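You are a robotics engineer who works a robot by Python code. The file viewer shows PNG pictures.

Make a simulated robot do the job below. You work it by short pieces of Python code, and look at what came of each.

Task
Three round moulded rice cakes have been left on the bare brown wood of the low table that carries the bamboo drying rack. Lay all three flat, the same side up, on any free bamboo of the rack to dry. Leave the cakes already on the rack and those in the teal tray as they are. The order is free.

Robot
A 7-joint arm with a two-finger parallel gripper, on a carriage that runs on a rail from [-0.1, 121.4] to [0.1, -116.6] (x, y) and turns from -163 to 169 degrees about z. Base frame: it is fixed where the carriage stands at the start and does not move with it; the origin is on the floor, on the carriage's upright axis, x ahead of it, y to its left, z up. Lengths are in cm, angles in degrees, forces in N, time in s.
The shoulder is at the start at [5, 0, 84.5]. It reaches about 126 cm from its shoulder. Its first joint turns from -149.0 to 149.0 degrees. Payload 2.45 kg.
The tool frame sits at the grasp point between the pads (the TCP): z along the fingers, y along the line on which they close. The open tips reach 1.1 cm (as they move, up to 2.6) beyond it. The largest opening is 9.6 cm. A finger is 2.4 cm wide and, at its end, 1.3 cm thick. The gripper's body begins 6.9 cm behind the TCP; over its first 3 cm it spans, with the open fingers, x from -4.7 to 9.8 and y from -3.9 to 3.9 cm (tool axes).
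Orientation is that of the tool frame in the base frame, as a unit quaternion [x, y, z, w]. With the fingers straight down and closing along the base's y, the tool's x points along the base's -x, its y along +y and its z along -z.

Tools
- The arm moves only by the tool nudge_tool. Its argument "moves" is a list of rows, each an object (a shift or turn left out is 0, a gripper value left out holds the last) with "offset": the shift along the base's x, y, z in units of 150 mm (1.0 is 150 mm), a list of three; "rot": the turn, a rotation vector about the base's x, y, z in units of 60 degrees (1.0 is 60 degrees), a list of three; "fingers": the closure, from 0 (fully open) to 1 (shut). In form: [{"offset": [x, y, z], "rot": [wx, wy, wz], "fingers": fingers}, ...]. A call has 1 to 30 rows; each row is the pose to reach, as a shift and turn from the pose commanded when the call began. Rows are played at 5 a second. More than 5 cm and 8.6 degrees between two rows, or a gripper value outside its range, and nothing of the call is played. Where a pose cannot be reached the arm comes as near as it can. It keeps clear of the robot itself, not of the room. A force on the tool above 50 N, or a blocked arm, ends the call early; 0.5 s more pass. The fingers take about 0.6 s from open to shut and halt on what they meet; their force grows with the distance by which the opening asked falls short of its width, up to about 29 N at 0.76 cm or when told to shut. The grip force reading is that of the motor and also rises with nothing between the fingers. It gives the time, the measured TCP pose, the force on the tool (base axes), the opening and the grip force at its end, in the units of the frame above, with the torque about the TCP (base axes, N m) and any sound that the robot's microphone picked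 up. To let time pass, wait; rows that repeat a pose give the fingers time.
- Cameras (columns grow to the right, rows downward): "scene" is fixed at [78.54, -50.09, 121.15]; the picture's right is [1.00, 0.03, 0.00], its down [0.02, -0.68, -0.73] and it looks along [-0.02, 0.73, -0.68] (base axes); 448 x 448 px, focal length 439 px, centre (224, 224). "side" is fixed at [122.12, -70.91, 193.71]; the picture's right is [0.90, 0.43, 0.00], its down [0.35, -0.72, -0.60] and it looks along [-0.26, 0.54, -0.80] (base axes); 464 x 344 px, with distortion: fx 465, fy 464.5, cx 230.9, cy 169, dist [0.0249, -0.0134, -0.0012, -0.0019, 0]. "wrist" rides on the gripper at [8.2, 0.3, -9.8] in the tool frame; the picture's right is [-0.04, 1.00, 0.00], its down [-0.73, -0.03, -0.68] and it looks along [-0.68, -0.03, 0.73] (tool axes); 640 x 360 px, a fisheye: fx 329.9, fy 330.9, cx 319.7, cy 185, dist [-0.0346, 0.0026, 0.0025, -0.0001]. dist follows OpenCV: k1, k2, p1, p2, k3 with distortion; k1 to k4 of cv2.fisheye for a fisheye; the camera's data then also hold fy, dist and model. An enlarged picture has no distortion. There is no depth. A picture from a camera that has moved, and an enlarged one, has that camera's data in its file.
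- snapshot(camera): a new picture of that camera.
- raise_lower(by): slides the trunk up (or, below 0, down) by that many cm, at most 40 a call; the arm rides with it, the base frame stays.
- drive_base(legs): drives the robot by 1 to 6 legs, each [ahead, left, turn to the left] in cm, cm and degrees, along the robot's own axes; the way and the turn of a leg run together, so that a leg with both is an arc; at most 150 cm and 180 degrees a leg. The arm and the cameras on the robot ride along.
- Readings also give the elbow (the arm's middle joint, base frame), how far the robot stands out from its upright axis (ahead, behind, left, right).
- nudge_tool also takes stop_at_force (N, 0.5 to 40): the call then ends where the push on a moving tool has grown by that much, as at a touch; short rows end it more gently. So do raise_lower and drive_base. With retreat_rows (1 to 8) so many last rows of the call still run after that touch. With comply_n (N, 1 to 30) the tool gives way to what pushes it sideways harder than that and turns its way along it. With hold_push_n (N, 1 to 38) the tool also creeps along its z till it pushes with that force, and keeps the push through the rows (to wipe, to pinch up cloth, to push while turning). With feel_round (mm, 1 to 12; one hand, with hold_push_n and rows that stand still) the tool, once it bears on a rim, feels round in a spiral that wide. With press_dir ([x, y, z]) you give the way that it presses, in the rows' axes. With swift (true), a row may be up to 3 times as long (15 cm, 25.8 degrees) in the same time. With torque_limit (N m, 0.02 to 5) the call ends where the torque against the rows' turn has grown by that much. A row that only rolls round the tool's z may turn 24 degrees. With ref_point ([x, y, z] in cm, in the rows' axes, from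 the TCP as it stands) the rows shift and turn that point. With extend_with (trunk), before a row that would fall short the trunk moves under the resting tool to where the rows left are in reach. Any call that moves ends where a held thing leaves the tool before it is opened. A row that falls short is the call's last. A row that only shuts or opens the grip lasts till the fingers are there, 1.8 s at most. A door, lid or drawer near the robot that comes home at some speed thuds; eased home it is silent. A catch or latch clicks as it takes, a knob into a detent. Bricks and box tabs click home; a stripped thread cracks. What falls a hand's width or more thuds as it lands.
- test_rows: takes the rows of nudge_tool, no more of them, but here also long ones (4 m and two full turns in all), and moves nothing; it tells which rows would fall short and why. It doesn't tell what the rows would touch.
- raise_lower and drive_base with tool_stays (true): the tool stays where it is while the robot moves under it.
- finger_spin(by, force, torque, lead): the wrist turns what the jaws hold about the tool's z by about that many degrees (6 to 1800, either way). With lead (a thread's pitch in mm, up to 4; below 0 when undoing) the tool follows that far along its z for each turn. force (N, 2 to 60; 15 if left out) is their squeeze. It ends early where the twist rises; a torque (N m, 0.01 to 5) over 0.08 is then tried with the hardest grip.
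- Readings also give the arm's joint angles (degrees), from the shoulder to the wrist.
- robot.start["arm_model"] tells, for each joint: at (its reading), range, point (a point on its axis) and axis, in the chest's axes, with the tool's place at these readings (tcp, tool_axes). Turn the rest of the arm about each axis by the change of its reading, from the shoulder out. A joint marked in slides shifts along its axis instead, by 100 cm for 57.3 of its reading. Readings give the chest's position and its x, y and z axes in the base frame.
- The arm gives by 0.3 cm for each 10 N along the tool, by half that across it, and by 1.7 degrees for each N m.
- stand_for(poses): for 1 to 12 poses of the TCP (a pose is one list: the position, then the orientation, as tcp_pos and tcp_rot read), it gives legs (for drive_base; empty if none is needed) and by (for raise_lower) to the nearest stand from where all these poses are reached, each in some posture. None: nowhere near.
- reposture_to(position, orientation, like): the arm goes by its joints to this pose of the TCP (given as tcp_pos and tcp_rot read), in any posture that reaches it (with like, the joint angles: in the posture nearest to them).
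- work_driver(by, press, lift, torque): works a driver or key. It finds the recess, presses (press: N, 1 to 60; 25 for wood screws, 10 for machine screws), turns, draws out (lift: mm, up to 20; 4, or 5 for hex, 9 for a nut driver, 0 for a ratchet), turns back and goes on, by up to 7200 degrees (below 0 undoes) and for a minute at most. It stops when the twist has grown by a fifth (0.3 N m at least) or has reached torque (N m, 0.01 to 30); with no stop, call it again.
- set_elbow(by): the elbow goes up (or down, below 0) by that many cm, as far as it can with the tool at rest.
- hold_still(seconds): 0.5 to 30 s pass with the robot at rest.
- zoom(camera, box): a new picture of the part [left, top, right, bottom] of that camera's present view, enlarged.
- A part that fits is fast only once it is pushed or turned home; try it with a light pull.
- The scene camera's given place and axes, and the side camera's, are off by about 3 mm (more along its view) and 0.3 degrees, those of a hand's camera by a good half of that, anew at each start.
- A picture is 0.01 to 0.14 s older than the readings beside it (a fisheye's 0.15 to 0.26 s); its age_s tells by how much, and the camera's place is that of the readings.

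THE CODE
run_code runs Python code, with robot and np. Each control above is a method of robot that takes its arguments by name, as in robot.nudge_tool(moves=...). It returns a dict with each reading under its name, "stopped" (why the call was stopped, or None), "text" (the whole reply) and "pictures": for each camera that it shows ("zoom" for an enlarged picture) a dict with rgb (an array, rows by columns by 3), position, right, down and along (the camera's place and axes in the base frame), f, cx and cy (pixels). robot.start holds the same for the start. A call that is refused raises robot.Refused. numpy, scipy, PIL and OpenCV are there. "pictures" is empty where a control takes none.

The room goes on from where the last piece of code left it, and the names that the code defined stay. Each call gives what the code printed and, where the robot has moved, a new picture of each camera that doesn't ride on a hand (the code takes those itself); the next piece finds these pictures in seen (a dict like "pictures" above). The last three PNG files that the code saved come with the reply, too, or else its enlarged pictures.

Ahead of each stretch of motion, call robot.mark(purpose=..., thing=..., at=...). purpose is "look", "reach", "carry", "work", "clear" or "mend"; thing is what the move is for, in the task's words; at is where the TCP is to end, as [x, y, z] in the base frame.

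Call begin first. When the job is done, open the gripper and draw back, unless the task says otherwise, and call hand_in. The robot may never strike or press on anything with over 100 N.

Request:
begin()

```text
The code runs in /workdir/runs/start0.
t: 0.0
tcp_pos: [42.36, 48.58, 76.15]
tcp_rot: [0.0, 1.0, 0.0, 0.0]
force: [-0.6, 0.1, -0.3]
moment: [-0.01, -0.02, 0.02]
gripper_width: 9.58
finger_force: 0.1
joint angles: [-52.4, 102.1, 5.2, 4.4, 0.0, -102.1, 52.4]
elbow: [36.41, 41.0, 95.64]
trunk travel left (down, up): [-35.0, 36.0]
robot x, y, heading: [0.26, 0.16, -0.2]
stands out: [47.5, 26.7, 142.4, 137.6]
chest position: [0.02, 0.02, 84.48]
chest axes: [[1.0, 0.0, 0.0], [0.0, 1.0, 0.0], [0.0, 0.0, 1.0]]
at 0 s; pictures: scene, side
```

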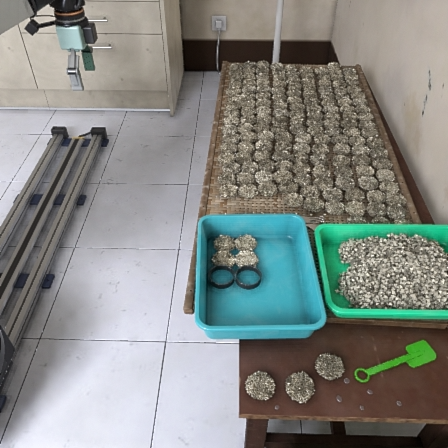

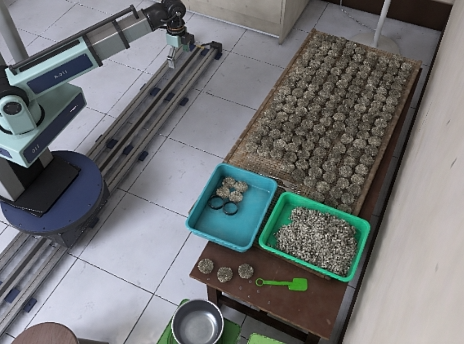

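```python
from PIL import Image
import json
print({k:v for k,v in robot.start.items() if k not in('pictures','text')})
for k,p in robot.start['pictures'].items():
    print(k,{a:b for a,b in p.items() if a!='rgb'})
def save(p,name,s=1):
    im=Image.fromarray(p['rgb'])
    if s!=1: im=im.resize((int(im.width*s),int(im.height*s)),Image.LANCZOS)
    im.save(name)
z1=robot.zoom(camera='scene',box=[190,130,330,270])
z2=robot.zoom(camera='side',box=[210,100,330,220])
z3=robot.zoom(camera='scene',box=[230,320,370,448])
for z in (z1,z2,z3):
    p=z['pictures']['zoom'];print({a:b for a,b in p.items() if a!='rgb'},p['rgb'].shape)
```

```text
{'stopped': None, 't': 0.0, 'tcp_pos': [42.36, 48.58, 76.15], 'tcp_rot': [0.0, 1.0, 0.0, 0.0], 'force': [-0.6, 0.1, -0.3], 'moment': [-0.01, -0.02, 0.02], 'gripper_width': 9.58, 'finger_force': 0.1, 'joint angles': [-52.4, 102.1, 5.2, 4.4, 0.0, -102.1, 52.4], 'elbow': [36.41, 41.0, 95.64], 'trunk travel left (down, up)': [-35.0, 36.0], 'robot x, y, heading': [0.26, 0.16, -0.2], 'stands out': [47.5, 26.7, 142.4, 137.6], 'chest position': [0.02, 0.02, 84.48], 'chest axes': [[1.0, 0.0, 0.0], [0.0, 1.0, 0.0], [0.0, 0.0, 1.0]], 'arm_model': {'at': [-52.45, 102.14, 5.15, 4.41, 0.0, -102.14, 52.45], 'range': [[-147.0, 147.0], [38.0, 138.0], [0.0, 17.0], [0.0, 17.0], [-164.0, 164.0], [-115.0, 115.0], [-172.0, 172.0]], 'point': [[5.0, 0.0, -13.0], [5.0, 0.0, 0.0], [30.62, 33.32, 9.04], [36.4, 40.84, 11.08], [36.4, 40.84, 11.08], [42.36, 48.59, 13.19], [42.36, 48.59, 6.69]], 'axis': [[0.0, 0.0, -1.0], [0.7928, -0.6095, 0.0], [0.5959, 0.775, 0.2104], [0.5959, 0.775, 0.2104], [0.5959, 0.775, 0.2104], [0.7928, -0.6095, 0.0001], [0.0001, 0.0, -1.0]], 'slides': [False, False, True, True, False, False, False], 'tcp': [42.36, 48.59, -8.47], 'tool_axes': [[-1.0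, 0.0001, -0.0001], [0.0001, 1.0, 0.0], [0.0001, 0.0, -1.0]]}}
scene {'position': array([ 78.54, -50.09, 121.15]), 'right': array([0.9997, 0.0262, 0.    ]), 'down': array([ 0.0179, -0.6837, -0.7295]), 'along': array([-0.0191,  0.7293, -0.684 ]), 'f': 439.2, 'cx': 224.0, 'cy': 224.0, 'age_s': 0.049}
wrist {'position': array([34.31, 48.91, 85.98]), 'right': array([0.0411, 0.9992, 0.0011]), 'down': array([ 0.7328, -0.031 ,  0.6796]), 'along': array([ 0.6791, -0.027 , -0.7335]), 'f': 329.9, 'cx': 319.7, 'cy': 185.0, 'fy': 330.9, 'dist': array([-0.0346,  0.0026,  0.0025, -0.0001]), 'model': 'fisheye', 'age_s': 0.21}
side {'position': array([122.12, -70.91, 193.71]), 'right': array([0.9017, 0.4324, 0.    ]), 'down': array([ 0.3466, -0.7226, -0.5981]), 'along': array([-0.2586,  0.5393, -0.8014]), 'f': 465.0, 'cx': 230.9, 'cy': 169.0, 'fy': 464.5, 'dist': array([ 0.0249, -0.0134, -0.0012, -0.0019,  0.    ]), 'model': 'radial', 'age_s': 0.04}
{'position': array([ 78.54, -50.09, 121.15]), 'right': array([0.9997, 0.0262, 0.    ]), 'down': array([ 0.0179, -0.6837, -0.7295]), 'along': array([-0.0191,  0.7293, -0.684 ]), 'f': 1405.3, 'cx': 108.8, 'cy': 300.8, 'age_s': 0.049} (448, 448, 3)
{'position': array([122.12, -70.91, 193.71]), 'right': array([0.9017, 0.4324, 0.    ]), 'down': array([ 0.3466, -0.7226, -0.5981]), 'along': array([-0.2586,  0.5393, -0.8014]), 'f': 1347.2, 'cx': 118.6, 'cy': 199.8, 'age_s': 0.04} (348, 464, 3)
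{'position': array([ 78.54, -50.09, 121.15]), 'right': array([0.9997, 0.0262, 0.    ]), 'down': array([ 0.0179, -0.6837, -0.7295]), 'along': array([-0.0191,  0.7293, -0.684 ]), 'f': 1405.3, 'cx': -19.2, 'cy': -268.8, 'age_s': 0.049} (448, 448, 3)
at 0 s; pictures: 002_zoom.png, 003_zoom.png, 004_zoom.png
```

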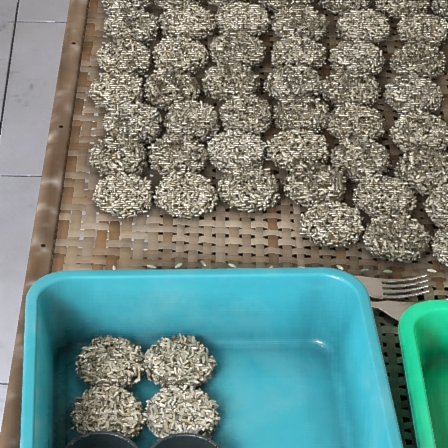

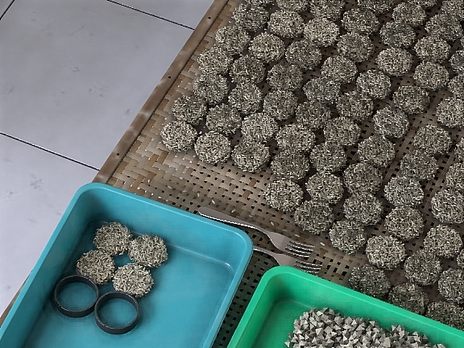

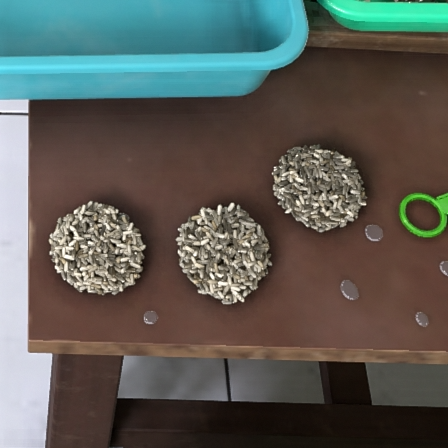

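```python
import cv2
from scipy.spatial.transform import Rotation as Rot
def ray(p,u,v):
    K=np.array([[p['f'],0,p['cx']],[0,p.get('fy',p['f']),p['cy']],[0,0,1.]])
    pt=np.array([[[u,v]]],float)
    if p.get('model')=='fisheye': x,y=cv2.fisheye.undistortPoints(pt,K,np.array(p['dist'],float))[0,0]
    elif p.get('model')=='radial': x,y=cv2.undistortPoints(pt,K,np.array(p['dist'],float))[0,0]
    else: x,y=(u-p['cx'])/p['f'],(v-p['cy'])/p.get('fy',p['f'])
    d=np.array(p['right'])*x+np.array(p['down'])*y+np.array(p['along'])
    return np.array(p['position'],float),d/np.linalg.norm(d)
def onz(p,u,v,z):
    o,d=ray(p,u,v);return o+d*(z-o[2])/d[2]
def tri(*obs):
    A=np.zeros((3,3));b=np.zeros(3);rs=[ray(*o) for o in obs]
    for o,d in rs:
        M=np.eye(3)-np.outer(d,d);A+=M;b+=M@o
    X=np.linalg.solve(A,b)
    return X.round(2),[round(float(np.linalg.norm(np.cross(X-o,d))),2) for o,d in rs]
def proj(p,X):
    X=np.atleast_2d(np.array(X,float))-np.array(p['position'])
    c=np.stack([X@np.array(p['right']),X@np.array(p['down']),X@np.array(p['along'])],1)
    K=np.array([[p['f'],0,p['cx']],[0,p.get('fy',p['f']),p['cy']],[0,0,1.]])
    if p.get('model')=='fisheye': return cv2.fisheye.projectPoints(c[None],np.zeros(3),np.zeros(3),K,np.array(p['dist'],float))[0][0]
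    d=np.array(p['dist'],float) if p.get('model')=='radial' else np.zeros(5)
    return cv2.projectPoints(c,np.zeros(3),np.zeros(3),K,d)[0][:,0]
def Z(cam,box): return robot.zoom(camera=cam,box=box)['pictures']['zoom']
A1=z1['pictures']['zoom'];B1=z2['pictures']['zoom'];A2=z3['pictures']['zoom']
B2=Z('side',[185,240,275,307])
B3=Z('side',[215,135,305,202])
A3=Z('scene',[205,160,315,240])
save(B2,'b2.png',2);save(B3,'b3.png',2);save(A3,'a3.png',2)
print(B2['rgb'].shape,B3['rgb'].shape,A3['rgb'].shape)
```

```text
(348, 464, 3) (348, 464, 3) (448, 448, 3)
at 0 s; pictures: b2.png, b3.png, a3.png
```

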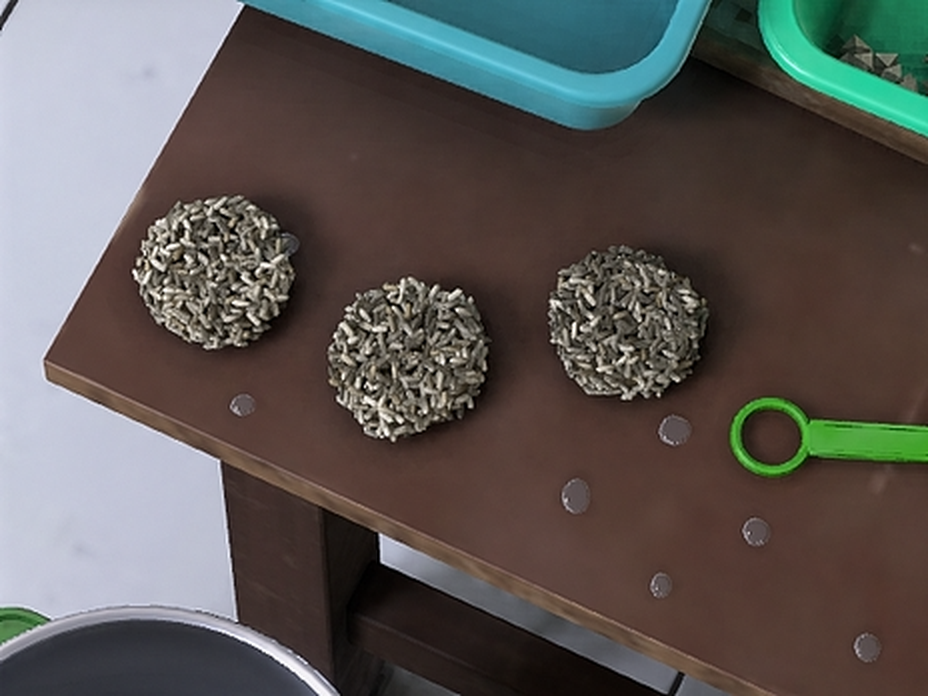

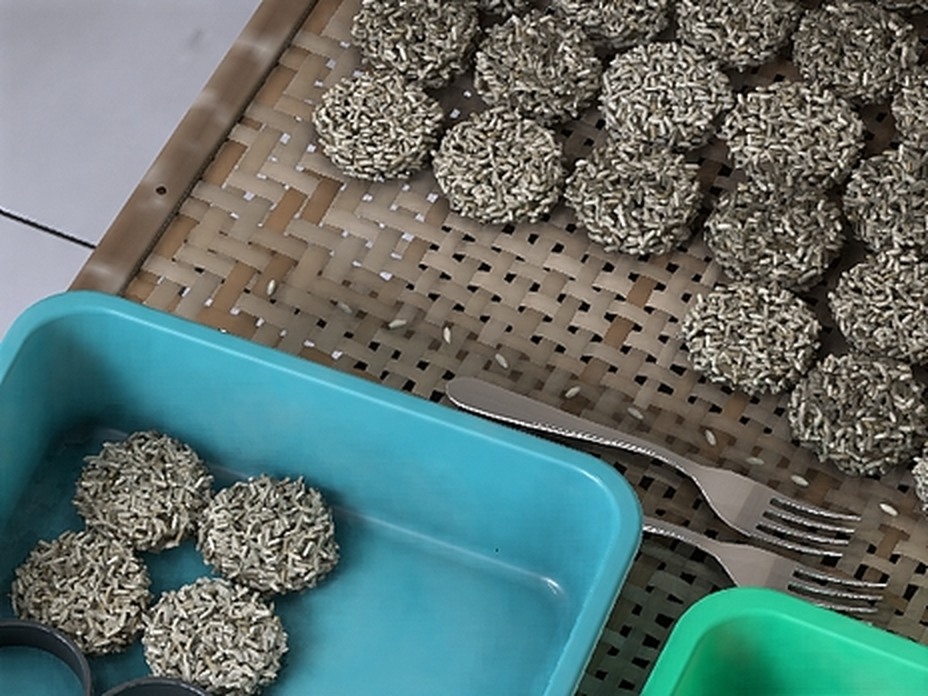

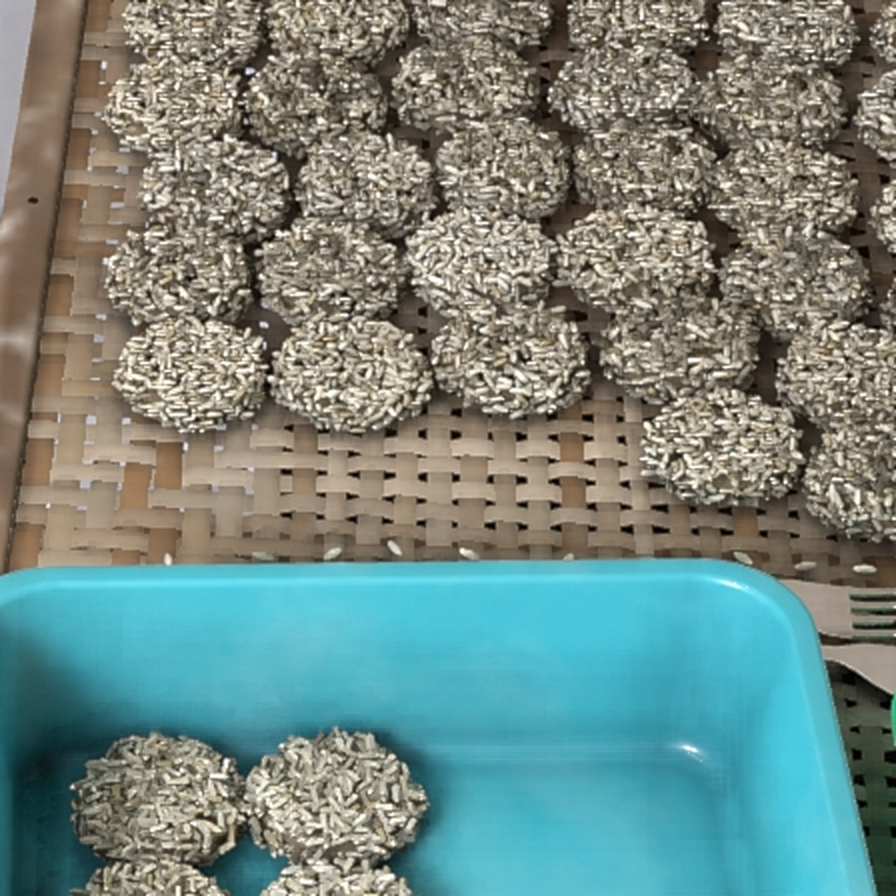

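```python
h=lambda p,u,v:(p,u/2,v/2)
print('table corner',tri((A2,28,340),h(B2,45,360)))
print('drop1',tri((A2,150.5,317),h(B2,242,405)))
print('drop2',tri((A2,373.5,233),h(B2,674,430)))
print('drop3',tri((A2,349.5,290),h(B2,575,496)))
print('drop4',tri((A2,422,319),h(B2,660,585)))
print('ring',tri((A2,423,215),h(B2,770,437)))
print('c1',tri((A2,97,248),h(B2,215,272)))
print('c2',tri((A2,224,254),h(B2,409,359)))
print('c3',tri((A2,319,188),h(B2,628,323)))
print('nail',tri(h(A3,33,200),h(B3,161,190)))
print('grain',tri(h(A3,394,548),h(B3,447,334)))
print('grain',tri(h(A3,333,553),h(B3,398,323)))
print('grain',tri(h(A3,468,553),h(B3,502,361)))
print('grain',tri(h(A3,168,558),h(B3,271,287)))
print('grain',tri(h(A3,743,557),h(B3,711,437)))
print('r1',tri(h(A3,191,374),h(B3,378,124)))
print('r2',tri(h(A3,352,375),h(B3,499,167)))
print('r3',tri(h(A3,511,362),h(B3,634,198)))
print('r4',tri(h(A3,722,448),h(B3,751,337)))
print('tray cake',tri(h(A3,337,798),h(B3,268,535)))
print('tray corner',tri(h(A3,775,580),h(B3,630,490)))
```

```text
table corner (array([ 80.33, -16.67,  43.44]), [0.29, 0.29])
drop1 (array([ 87.12, -15.42,  43.92]), [0.28, 0.28])
drop2 (array([100.38, -10.06,  43.89]), [0.24, 0.24])
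drop3 (array([ 98.41, -13.55,  43.93]), [0.25, 0.25])
drop4 (array([102.16, -15.09,  43.89]), [0.25, 0.25])
ring (array([103.38,  -9.05,  44.23]), [0.25, 0.25])
c1 (array([ 84.26, -11.84,  44.61]), [0.31, 0.31])
c2 (array([ 91.49, -11.8 ,  44.36]), [0.23, 0.23])
c3 (array([97.52, -7.52, 44.37]), [0.2, 0.2])
nail (array([75.49, 22.81, 66.14]), [2.45, 2.45])
grain (array([83.95, 33.76, 46.61]), [0.17, 0.17])
grain (array([82.04, 33.39, 46.67]), [0.18, 0.18])
grain (array([86.3 , 33.6 , 46.53]), [0.23, 0.23])
grain (array([76.93, 32.73, 46.9 ]), [0.22, 0.22])
grain (array([94.87, 33.74, 46.47]), [0.2, 0.2])
r1 (array([77.43, 41.81, 47.  ]), [0.14, 0.14])
r2 (array([82.69, 41.72, 47.17]), [0.11, 0.11])
r3 (array([87.99, 42.78, 46.94]), [0.15, 0.15])
r4 (array([94.59, 38.45, 46.95]), [0.2, 0.2])
tray cake (array([82.  , 21.56, 47.8 ]), [0.2, 0.2])
tray corner (array([94.31, 25.82, 52.71]), [0.14, 0.14])
at 0 s; pictures: none, as the robot has not moved
```

```python
def topview(p,x0,x1,y0,y1,z,s=30,grid=5):
    xs=np.arange(x0,x1,1/s);ys=np.arange(y1,y0,-1/s)
    X,Y=np.meshgrid(xs,ys);P=np.stack([X.ravel(),Y.ravel(),np.full(X.size,z)],1)
    uv=proj(p,P).reshape(*X.shape,2).astype(np.float32)
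    im=cv2.remap(p['rgb'],uv[...,0]-.5,uv[...,1]-.5,cv2.INTER_CUBIC).copy()
    for x in range(int(np.ceil(x0/grid)*grid),int(x1)+1,grid):
        u=int((x-x0)*s);cv2.line(im,(u,0),(u,im.shape[0]),(255,255,0),1);cv2.putText(im,str(x),(u+2,14),0,.5,(255,0,0),2)
    for y in range(int(np.ceil(y0/grid)*grid),int(y1)+1,grid):
        v=int((y1-y)*s);cv2.line(im,(0,v),(im.shape[1],v),(255,255,0),1);cv2.putText(im,str(y),(2,v-2),0,.5,(255,0,0),2)
    return im
Image.fromarray(topview(B3,68,102,24,47,46.6)).save('top_rack.png')
W0=robot.snapshot(camera='wrist')['pictures']['wrist'];save(W0,'w0.png',1.5)
G1=Z('scene',[20,0,130,110]);G2=Z('side',[140,0,220,80])
a=Image.fromarray(G1['rgb']).resize((700,700),Image.LANCZOS);b=Image.fromarray(G2['rgb']).resize((933,700),Image.LANCZOS)
c=Image.new('RGB',(1633,700));c.paste(a,(0,0));c.paste(b,(700,0));c.save('g.png')
```

```text
at 0 s; pictures: top_rack.png, w0.png, g.png
```

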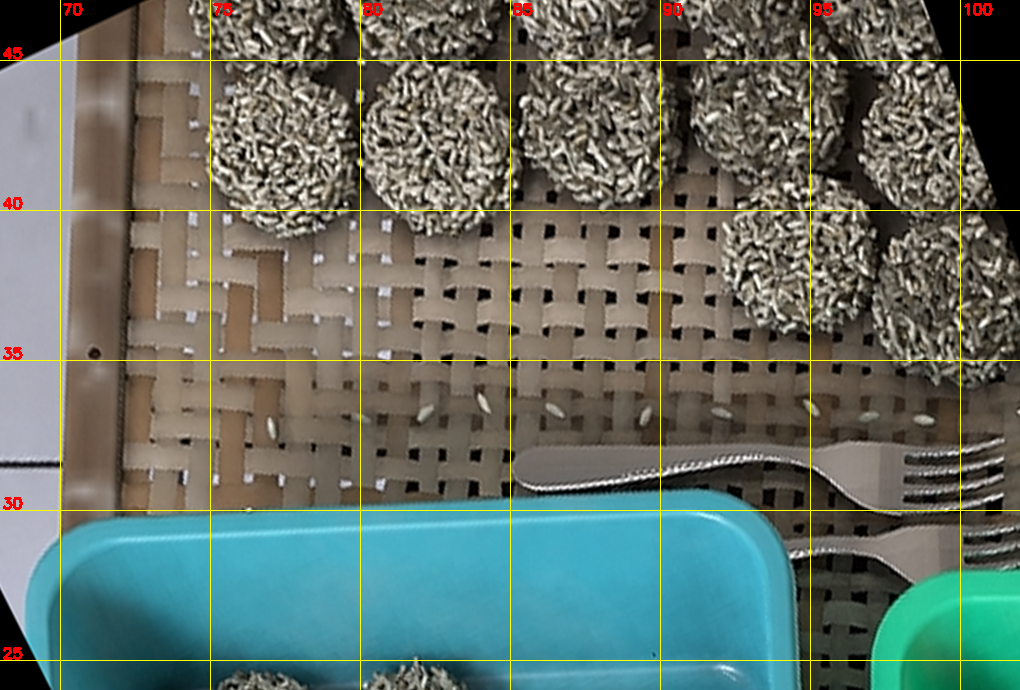

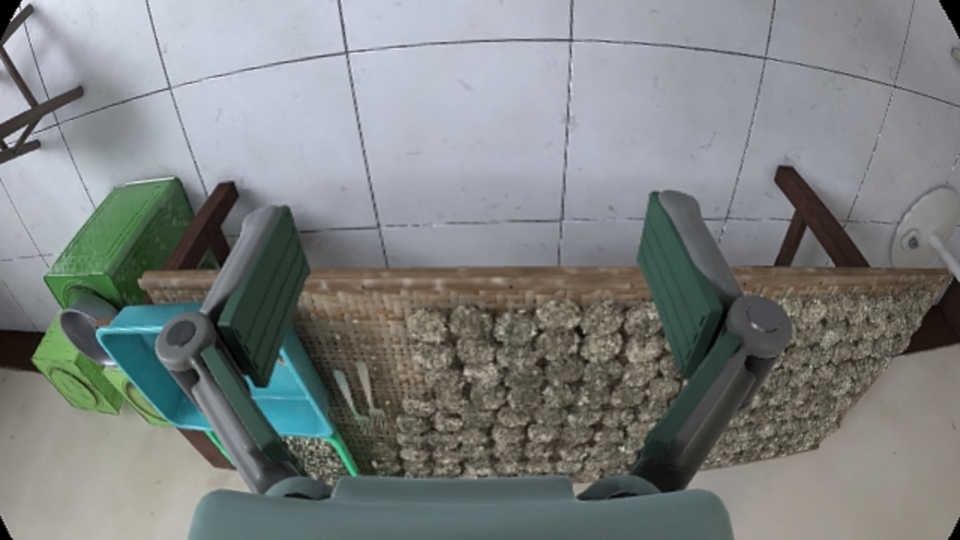

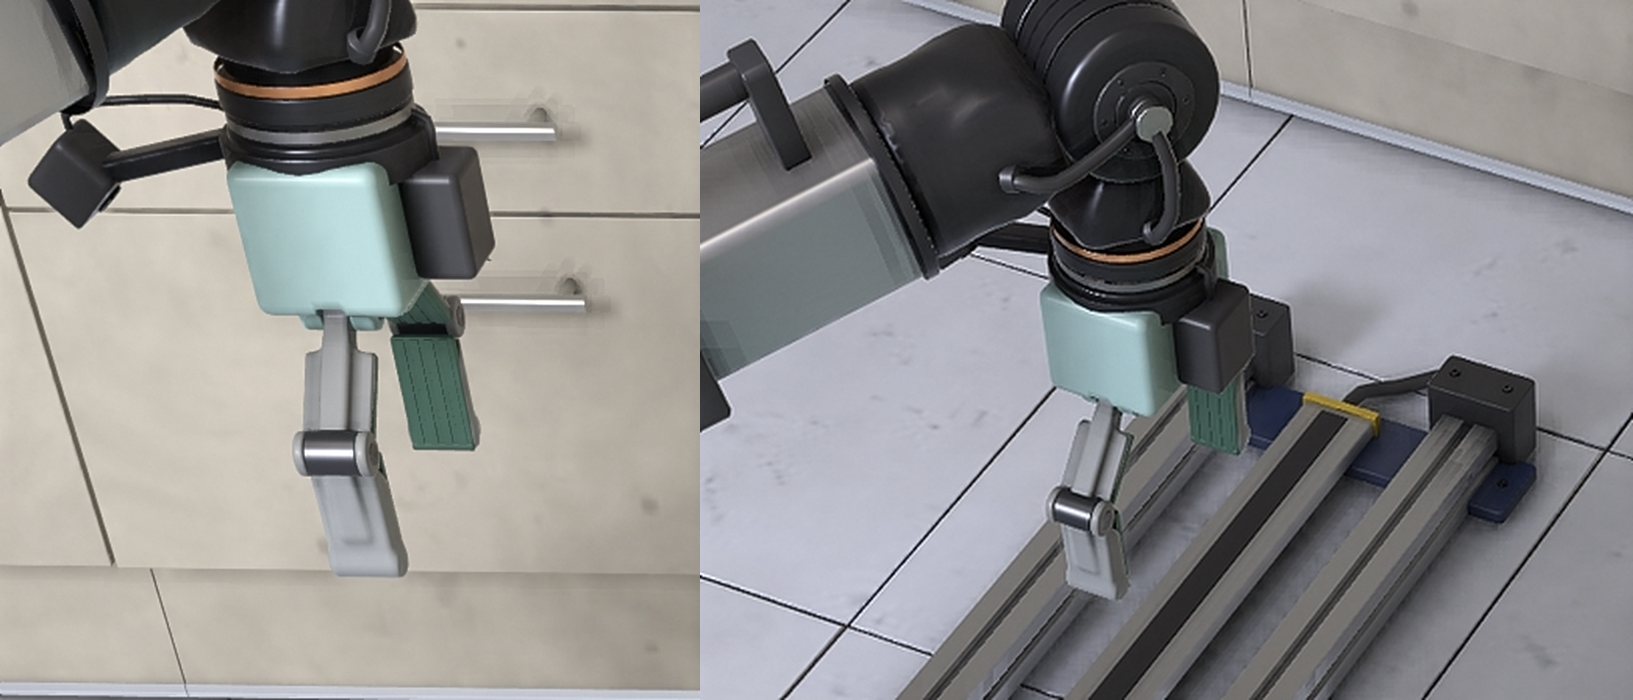

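```python
def totool(p,r):
    R=Rot.from_quat(r['tcp_rot']).as_matrix();t=np.array(r['tcp_pos'])
    q=dict(p);q['position']=R.T@(np.array(p['position'])-t)
    for k in('right','down','along'): q[k]=R.T@np.array(p[k])
    return q
WT=totool(W0,robot.start)
def onax(p,u,v,ax,val):
    o,d=ray(p,u,v);return (o+d*(val-o[ax])/d[ax]).round(2)
for n,(u,v),x in [('Ltip near',(288,206),1.1),('Ltip far',(310,270),-1.1),('Rtip near',(652,192),1.1),('Rtip far',(638,258),-1.1),('Lkn',(182,332),1.4),('Rkn',(762,319),1.4),('Lpadroot',(218,325),1.1),('Rpadroot',(722,312),1.1),('Lprox',(300,495),1.2),('Rprox',(622,492),1.2)]:
    print(n,onax(WT,u/1.5,v/1.5,0,x))
S0=robot.start['pictures']['scene']
A4=Z('scene',[185,205,345,365]);B4=Z('side',[170,155,310,260])
Image.fromarray(topview(A4,66,108,-18,30,52.7,s=20)).save('t1.png')
Image.fromarray(topview(B4,66,108,-18,30,52.7,s=20)).save('t2.png')
W1=Z('wrist',[190,170,330,310]);save(W1,'w1.png',2);print(W1['rgb'].shape)
```

```text
Ltip near [ 1.1  -5.18  0.78]
Ltip far [-1.1  -5.06  0.61]
Rtip near [1.1  4.64 0.8 ]
Rtip far [-1.1   4.57  0.67]
Lkn [ 1.4  -6.21 -4.05]
Rkn [ 1.4   5.67 -4.11]
Lpadroot [ 1.1  -5.57 -3.56]
Rpadroot [ 1.1   5.01 -3.58]
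Lprox [ 1.2  -2.71 -7.2 ]
Rprox [ 1.2   2.15 -7.17]
(640, 640, 3)
at 0 s; pictures: t1.png, t2.png, w1.png
```

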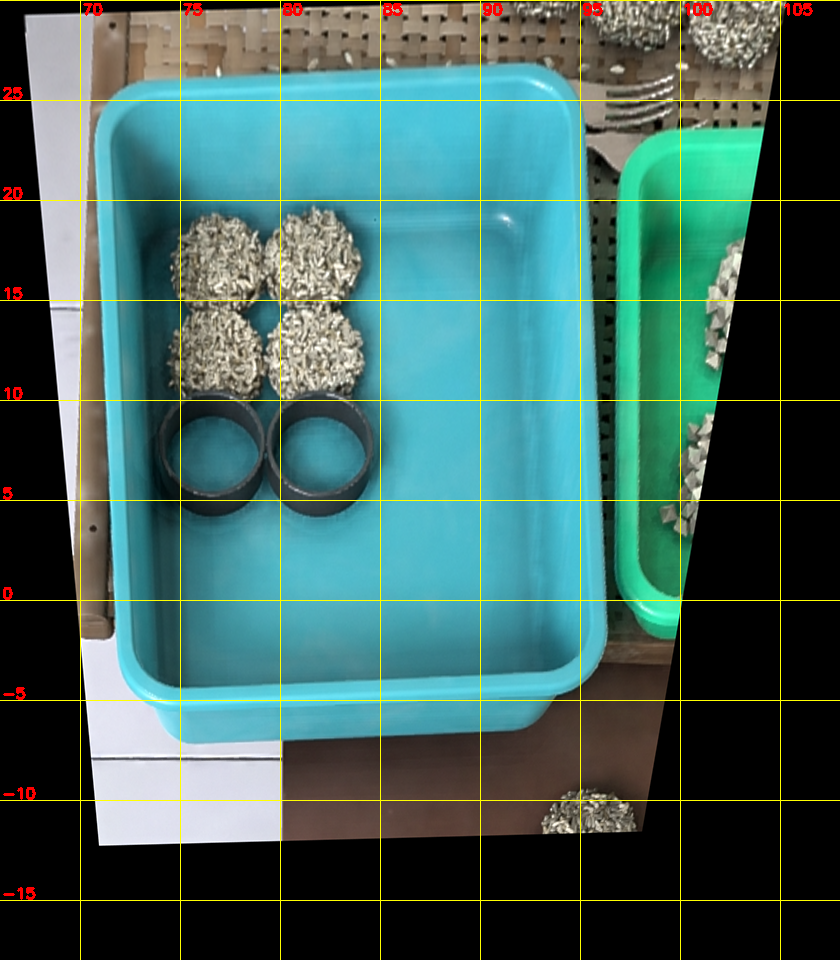

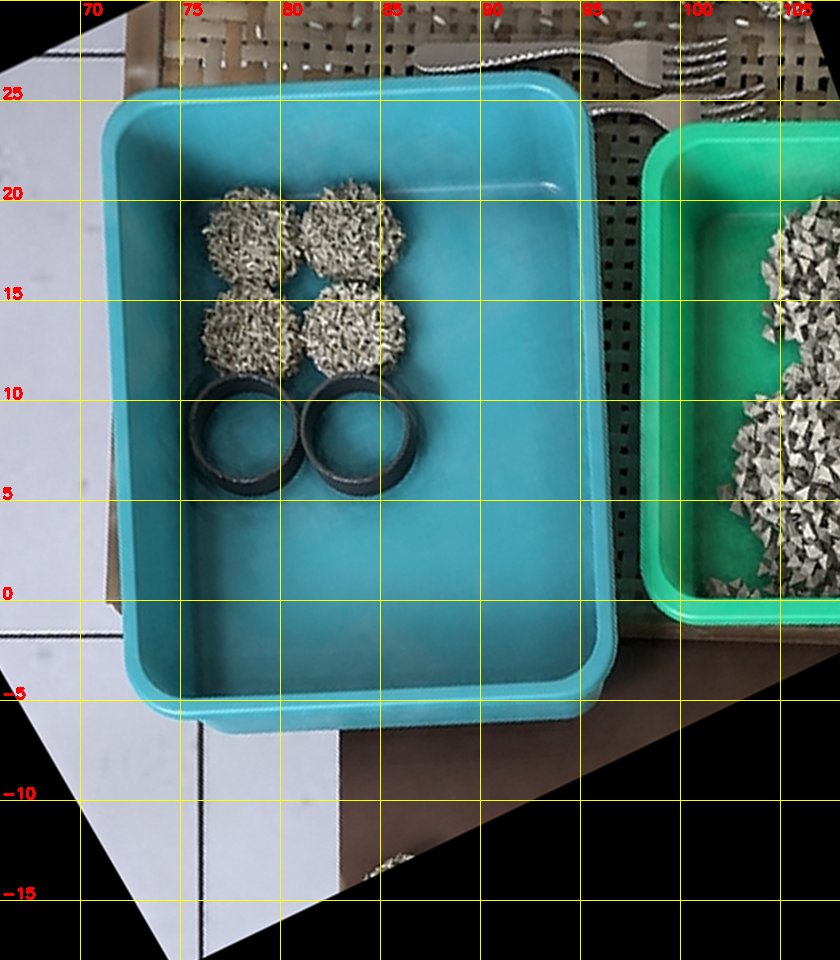

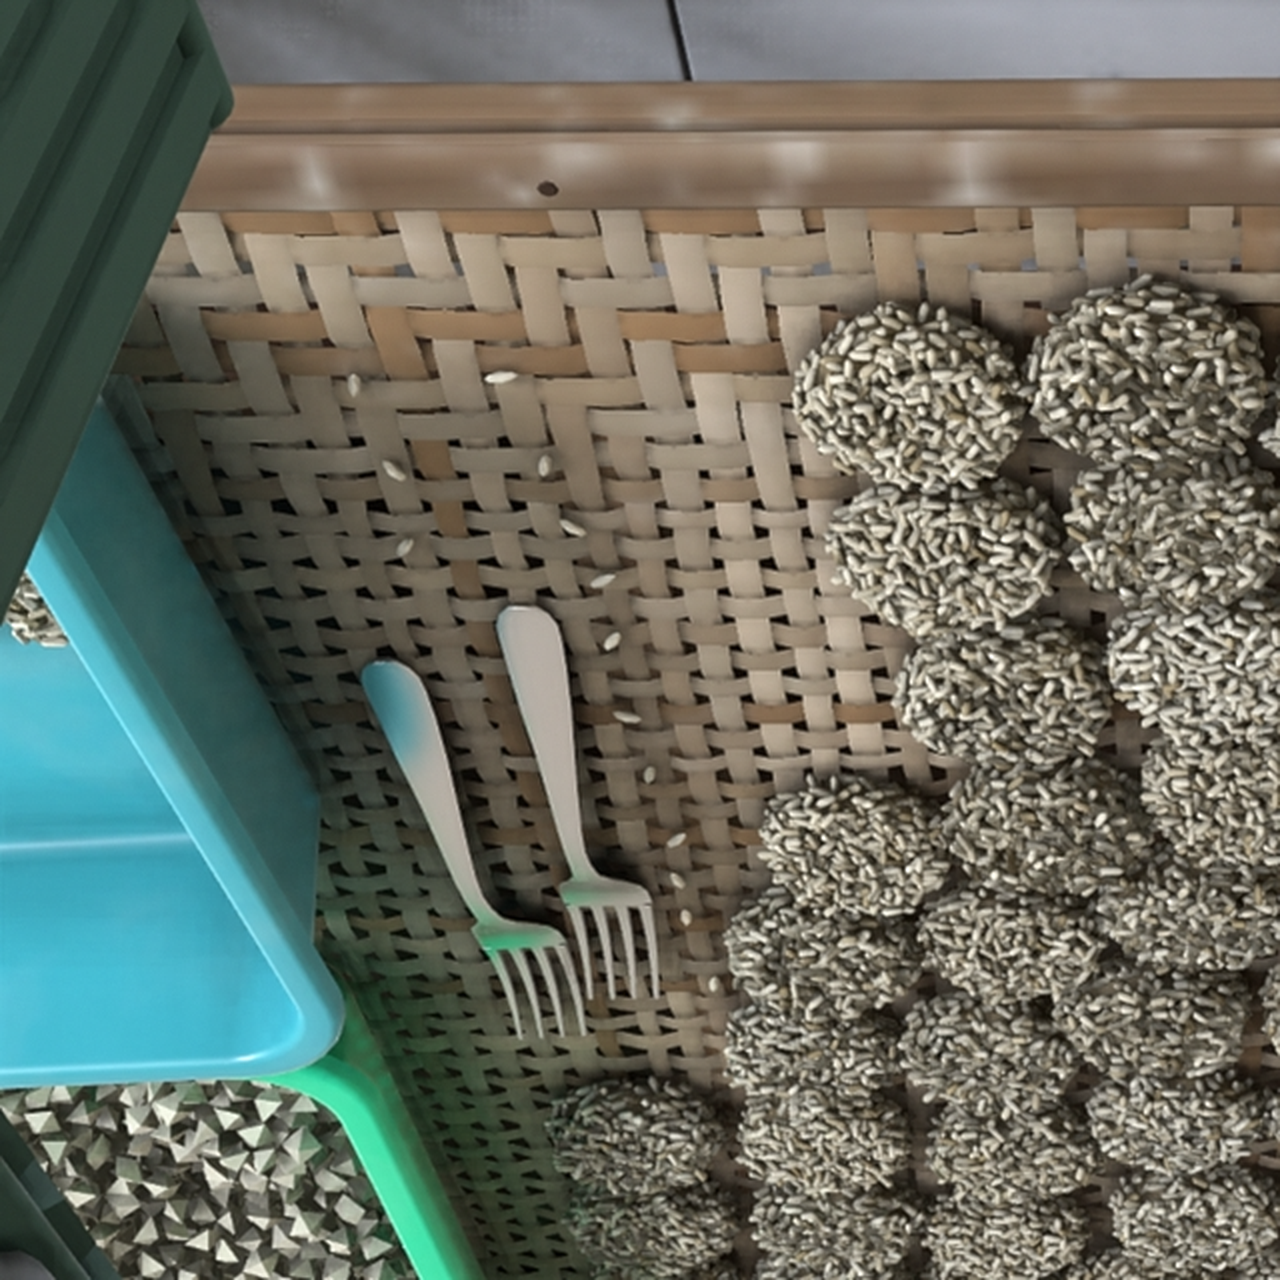

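```python
G={'g1':(h(A3,168,558),h(B3,271,287),h(W1,501,377)),
'g2':(h(A3,333,553),h(B3,398,323),h(W1,572,528)),
'g3':(h(A3,394,548),h(B3,447,334),h(W1,602,581)),
'g4':(h(A3,468,553),h(B3,502,361),h(W1,612,641)),
'g5':(h(A3,743,557),h(B3,711,437),h(W1,677,840)),
'r1':(h(A3,191,374),h(B3,378,124),h(W1,909,396)),
'r4':(h(A3,722,448),h(B3,751,337),h(W1,855,845))}
for k,(a,b,c) in G.items(): print(k,tri(a,b,c),tri(a,c),tri(b,c))
print('nail',tri(h(B3,161,190),h(W1,547,188)))
print('fork end',tri(h(B3,447,390),h(W1,524,606)))
Image.fromarray(topview(W1,68,102,22,47,46.5)).save('top_rack_w.png')
```

```text
g1 (array([76.94, 32.45, 47.14]), [0.23, 0.25, 0.13]) (array([76.74, 32.46, 47.29]), [0.07, 0.07]) (array([77.09, 32.38, 46.98]), [0.11, 0.11])
g2 (array([82.07, 32.95, 47.1 ]), [0.2, 0.23, 0.1]) (array([81.88, 32.94, 47.23]), [0.03, 0.03]) (array([82.23, 32.89, 47.  ]), [0.11, 0.11])
g3 (array([83.99, 33.27, 47.11]), [0.2, 0.22, 0.08]) (array([83.79, 33.24, 47.24]), [0.0, 0.0]) (array([84.15, 33.21, 47.03]), [0.09, 0.09])
g4 (array([86.33, 33.06, 47.08]), [0.27, 0.28, 0.09]) (array([86.08, 33.05, 47.25]), [0.01, 0.01]) (array([86.55, 32.99, 46.96]), [0.09, 0.09])
g5 (array([94.87, 33.15, 47.09]), [0.25, 0.26, 0.08]) (array([94.61, 33.13, 47.23]), [0.01, 0.01]) (array([95.08, 33.08, 47.01]), [0.08, 0.08])
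r1 (array([77.49, 41.24, 47.5 ]), [0.17, 0.23, 0.13]) (array([77.31, 41.17, 47.61]), [0.04, 0.04]) (array([77.62, 41.22, 47.41]), [0.15, 0.15])
r4 (array([94.59, 37.88, 47.53]), [0.25, 0.25, 0.07]) (array([94.34, 37.84, 47.68]), [0.01, 0.01]) (array([94.8 , 37.82, 47.45]), [0.07, 0.07])
nail (array([71.27, 34.64, 47.25]), [0.14, 0.14])
fork end (array([85.21, 31.03, 46.8 ]), [0.01, 0.01])
at 0 s; pictures: top_rack_w.png
```

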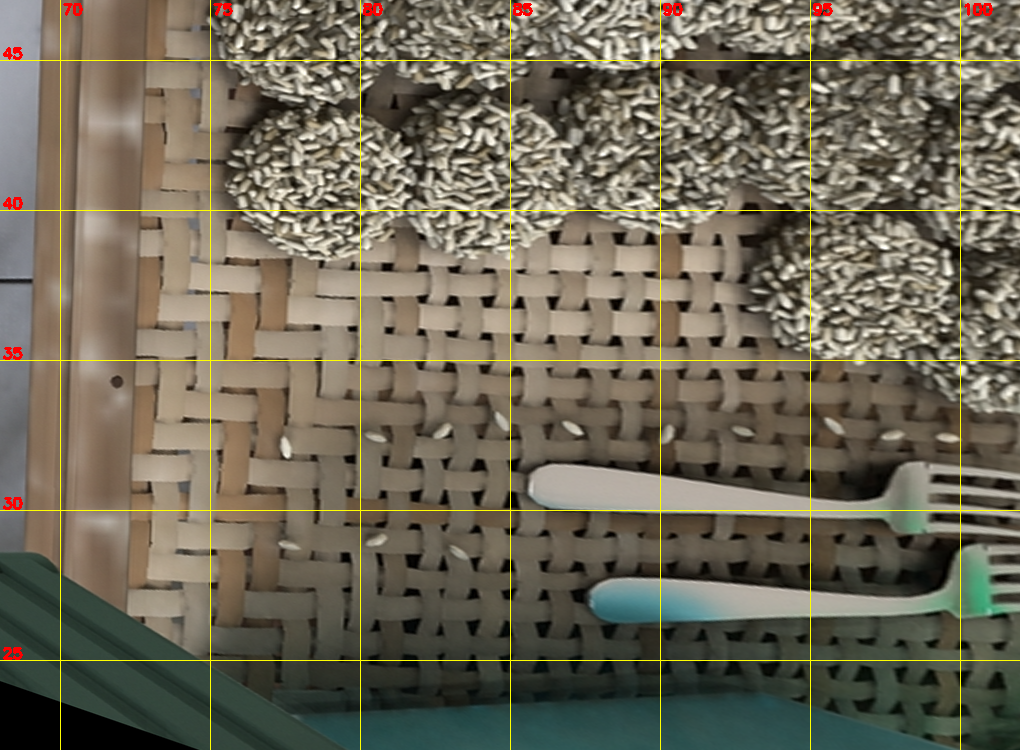

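```python
from scipy.optimize import differential_evolution
old=np.array([[77.45,41.25],[82.7,41.2],[88.0,42.2],[94.55,37.9],[99.7,36.3]])
def fing(P,psi,w=6.3,th=1.3,hw=1.2):
    a=np.radians(90+psi);u=np.array([np.cos(a),np.sin(a)]);v=np.array([-u[1],u[0]])
    return np.array([P+s*u*d+v*t for s in(-1,1) for d in(2.6,w/2+th/2,w/2+th) for t in(-hw,-hw/2,0,hw/2,hw)])
def segd(Q,a,b):
    a=np.array(a);b=np.array(b);t=np.clip((Q-a)@(b-a)/((b-a)@(b-a)),0,1);return np.linalg.norm(Q-a-t[:,None]*(b-a),axis=1)
def clr(P,psi,prev):
    P=np.array(P);F=fing(P,psi);C=np.vstack([old]+list(prev))
    return dict(cake=np.linalg.norm(C-P,axis=1).min()-5.35,fcake=np.linalg.norm(F[:,None]-C[None],axis=2).min()-2.65,
      fork=segd(P[None],(85.9,31.05),(96,30.8)).min()-.75-2.7,ffork=segd(F,(85.9,31.05),(96,30.8)).min()-.75,
      frame=P[0]-2.7-72.4,fframe=F[:,0].min()-72.4,tray=F[:,1].min()-27.3)
def cost(x):
    Ps=x[:6].reshape(3,2);m=[min(clr(Ps[i],x[6+i],Ps[:i]).values()) for i in range(3)]
    return -min(m)-.05*sum(m)
for rng in ([(30,80),(20,80),(90,150)],[(30,80),(90,130),(10,80)],[(30,80),(20,80),(30,110)]):
    r=differential_evolution(cost,[(84,90),(33,37),(78,85),(29,37),(74,80),(29,37)]+rng,seed=1,maxiter=120,popsize=12,tol=1e-3)
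    Ps=r.x[:6].reshape(3,2);print(r.x.round(1),[round(min(clr(Ps[i],r.x[6+i],Ps[:i]).values()),2) for i in range(3)])
cmd=dict(p=np.array(robot.start['tcp_pos']),psi=0.,f=0.)
def row(p,psi,f): return dict(offset=list((np.array(p)-cmd['p'])/15),rot=[0,0,(psi-cmd['psi'])/60],fingers=float(f))
print(robot.test_rows(moves=[row(p,s,0) for p,s in [((84.3,-12,58),50),((84.3,-12,46.8),50),((88.3,35.5,58),55),((88.3,35.5,49),55),((97.5,-7.7,58),112),((97.5,-7.7,46.8),112),((76,33,49),110)]])['text'])
```

```text
[88.2 35.4 80.  35.5 77.9 29.5 67.8 77.8 90.1] [np.float64(0.92), np.float64(0.98), np.float64(0.98)]
[ 89.1  35.2  81.4  35.2  75.9  32.7  67.5 119.2  18.8] [np.float64(0.75), np.float64(0.75), np.float64(0.75)]
[88.7 35.8 78.  30.  80.  35.7 59.7 80.  99.7] [np.float64(0.85), np.float64(0.73), np.float64(0.73)]
every row is in reach
at 0 s; pictures: scene, side
```

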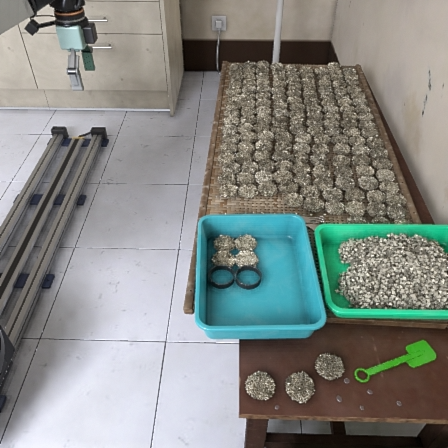

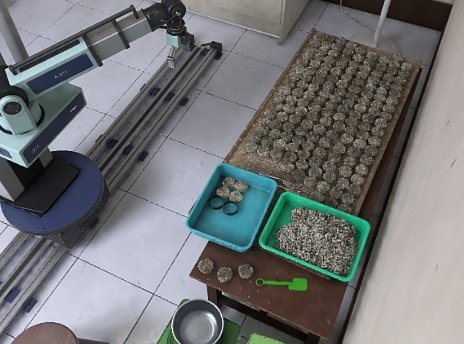

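```python
from scipy.interpolate import BSpline
def curve(ctrl,n=400):
    ctrl=np.array(ctrl,float);k=min(3,len(ctrl)-1)
    t=np.r_[[0]*k,np.linspace(0,1,len(ctrl)-k+1),[1]*k]
    return BSpline(t,ctrl,k)(np.linspace(0,1,n))
def plan(ctrl,psi=None,f=None,step=4.3,turn=(0,1),fwin=(0,1),nmin=3):
    psi=cmd['psi'] if psi is None else psi; f=cmd['f'] if f is None else f
    C=curve([cmd['p']]+list(ctrl));s=np.r_[0,np.cumsum(np.linalg.norm(np.diff(C,axis=0),axis=1))]
    sm=lambda x:(lambda y:y*y*(3-2*y))(np.clip(x,0,1))
    for n in range(nmin,31):
        tt=(np.arange(n)+.5)/n;ramp=min(.5,3.5/n)
        v=sm(np.minimum(tt,1-tt)/ramp)+.08;q=np.cumsum(v)/v.sum()
        P=np.stack([np.interp(q*s[-1],s,C[:,i]) for i in range(3)],1)
        A=cmd['psi']+(psi-cmd['psi'])*sm((q-turn[0])/(turn[1]-turn[0]))
        F=cmd['f']+(f-cmd['f'])*sm((q-fwin[0])/(fwin[1]-fwin[0]))
        if np.diff(np.r_[0,q]).max()*s[-1]<=step and np.abs(np.diff(np.r_[cmd['psi'],A])).max()<=8: break
    return P,A,F
def play(P,A,F,**kw):
    r=robot.nudge_tool(moves=[row(p,a,f) for p,a,f in zip(P,A,F)],**kw)
    cmd.update(p=np.array(P[-1],float),psi=float(A[-1]),f=float(F[-1]))
    if r['stopped']: cmd['p']=np.array(r['tcp_pos'],float)
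    R=Rot.from_quat(r['tcp_rot'])*Rot.from_quat([0,1,0,0]).inv()
    print('t',r['t'],'tcp',r['tcp_pos'],'rotvec',np.degrees(R.as_rotvec()).round(1),'F',r['force'],'w',r['gripper_width'],'grip',r['finger_force'],'stopped',r['stopped'])
    return r
def go(ctrl,psi=None,f=None,**k):
    kw={a:k.pop(a) for a in list(k) if a in('stop_at_force',)}
    return play(*plan(ctrl,psi,f,**k),**kw)
robot.mark(purpose='reach',thing='left rice cake on the table',at=[84.3,-12.1,47.0])
r=go([(62,20,73),(82,-9,64),(84.3,-12.1,56.5)],psi=43,f=.26,turn=(.05,.9),fwin=(.1,.6))
print(r['text'])
rH1=r;WH1=robot.snapshot(camera='wrist')['pictures']['wrist'];save(WH1,'wh1.png',2)
```

```text
t 4.9 tcp [84.2, -12.22, 56.46] rotvec [ 0.  -0.4 42.7] F [-1.1, 0.7, -0.4] w 7.05 grip 0.1 stopped None
t: 4.9
tcp_pos: [84.2, -12.22, 56.46]
tcp_rot: [-0.364, 0.931, 0.0, 0.003]
force: [-1.1, 0.7, -0.4]
moment: [0.0, -0.04, 0.0]
gripper_width: 7.05
finger_force: 0.1
joint angles: [8.7, 85.4, 10.2, 9.5, 0.2, -85.3, -51.6]
elbow: [74.26, -10.69, 78.88]
joints allow a turn about the tool's z of: [220.0, -120.0]
trunk travel left (down, up): [-35.0, 36.0]
robot x, y, heading: [0.26, 0.16, -0.2]
stands out: [88.8, 26.7, 142.4, 137.6]
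chest position: [0.02, 0.02, 84.48]
chest axes: [[1.0, 0.0, 0.0], [0.0, 1.0, 0.0], [0.0, 0.0, 1.0]]
at 5 s; pictures: scene, side, wh1.png
```

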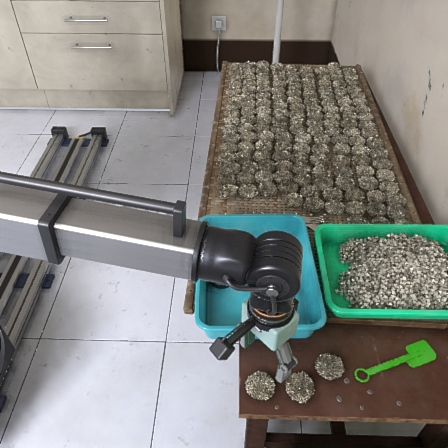

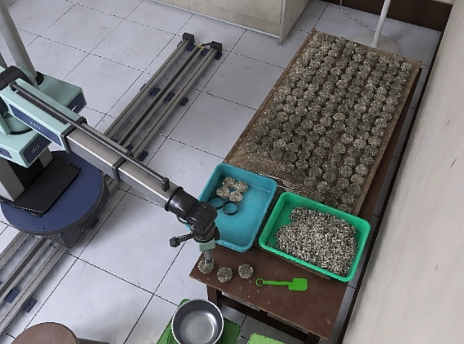

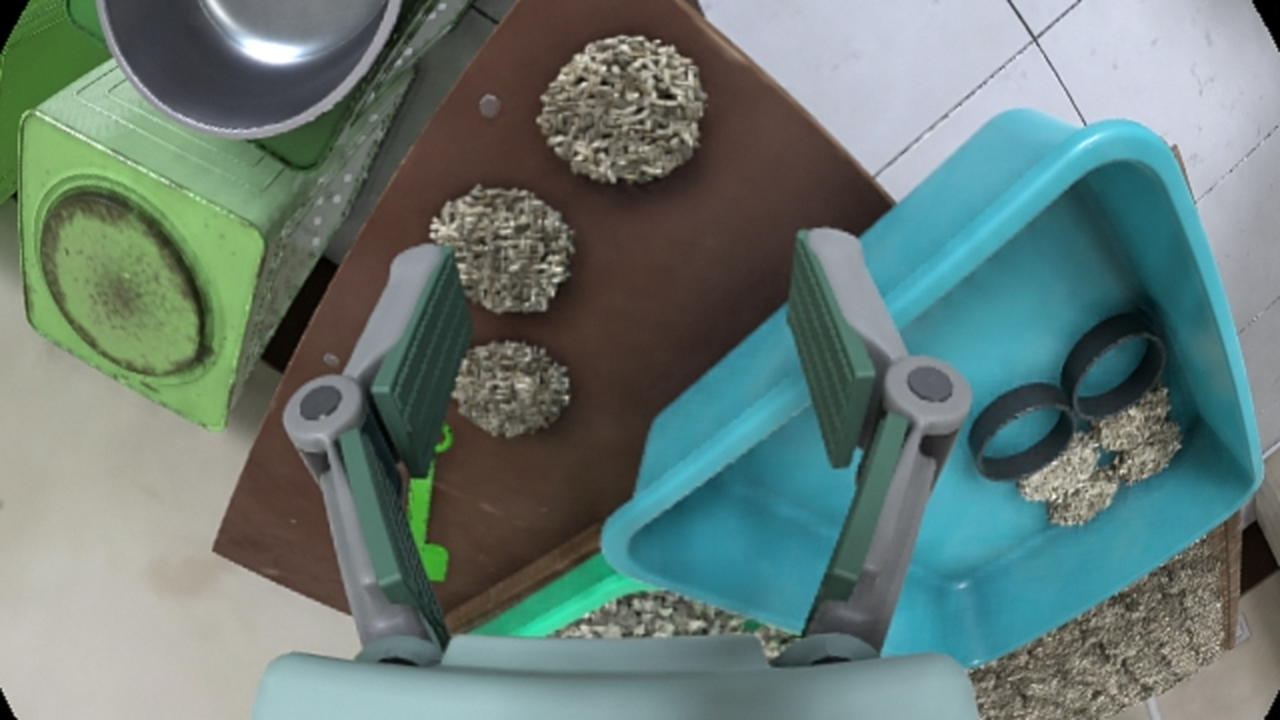

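```python
WT=totool(WH1,rH1)
for n,(u,v),x in [('Ltip near',(449,246),1.1),('Ltip far',(473,322),-1.1),('Rtip near',(799,231),1.1),('Rtip far',(787,310),-1.1),('Lkn',(319,402),1.4),('Rkn',(929,382),1.4)]:
    print(n,onax(WT,u/2,v/2,0,x))
print('drop1',tri((A2,150.5,317),h(B2,242,405),h(WH1,489,105)),tri((A2,150.5,317),h(WH1,489,105)),tri(h(B2,242,405),h(WH1,489,105)))
print('drop3',tri((A2,349.5,290),h(B2,575,496),h(WH1,331,359)))
print('c1',tri((A2,97,248),h(B2,215,272),h(WH1,623,110)))
print('c2',tri((A2,224,254),h(B2,409,359),h(WH1,502,250)))
print('c3',tri((A2,319,188),h(B2,628,323),h(WH1,512,388)))
WZ=Z('wrist',[215,5,375,165]);save(WZ,'wz.png',1.5)
Image.fromarray(topview(WH1,78,104,-19,-2,45.2,s=40,grid=2)).save('t1.png')
Image.fromarray(topview(A2,78,104,-19,-2,45.2,s=40,grid=2)).save('t2.png')
```

```text
Ltip near [ 1.1  -3.95  1.57]
Ltip far [-1.1  -3.88  1.77]
Rtip near [1.1  3.33 1.65]
Rtip far [-1.1   3.32  1.84]
Lkn [ 1.4  -5.01 -3.26]
Rkn [ 1.4   4.43 -3.2 ]
drop1 (array([ 87.16, -16.13,  45.22]), [0.46, 0.34, 0.34]) (array([ 86.65, -16.42,  46.54]), [0.17, 0.17]) (array([ 87.34, -16.25,  44.83]), [0.21, 0.21])
drop3 (array([ 98.29, -15.66,  48.17]), [1.06, 0.89, 0.66])
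c1 (array([ 84.33, -12.5 ,  45.65]), [0.49, 0.3, 0.37])
c2 (array([ 91.52, -12.48,  45.49]), [0.43, 0.27, 0.32])
c3 (array([97.53, -8.11, 45.29]), [0.39, 0.21, 0.27])
at 5 s; pictures: wz.png, t1.png, t2.png
```

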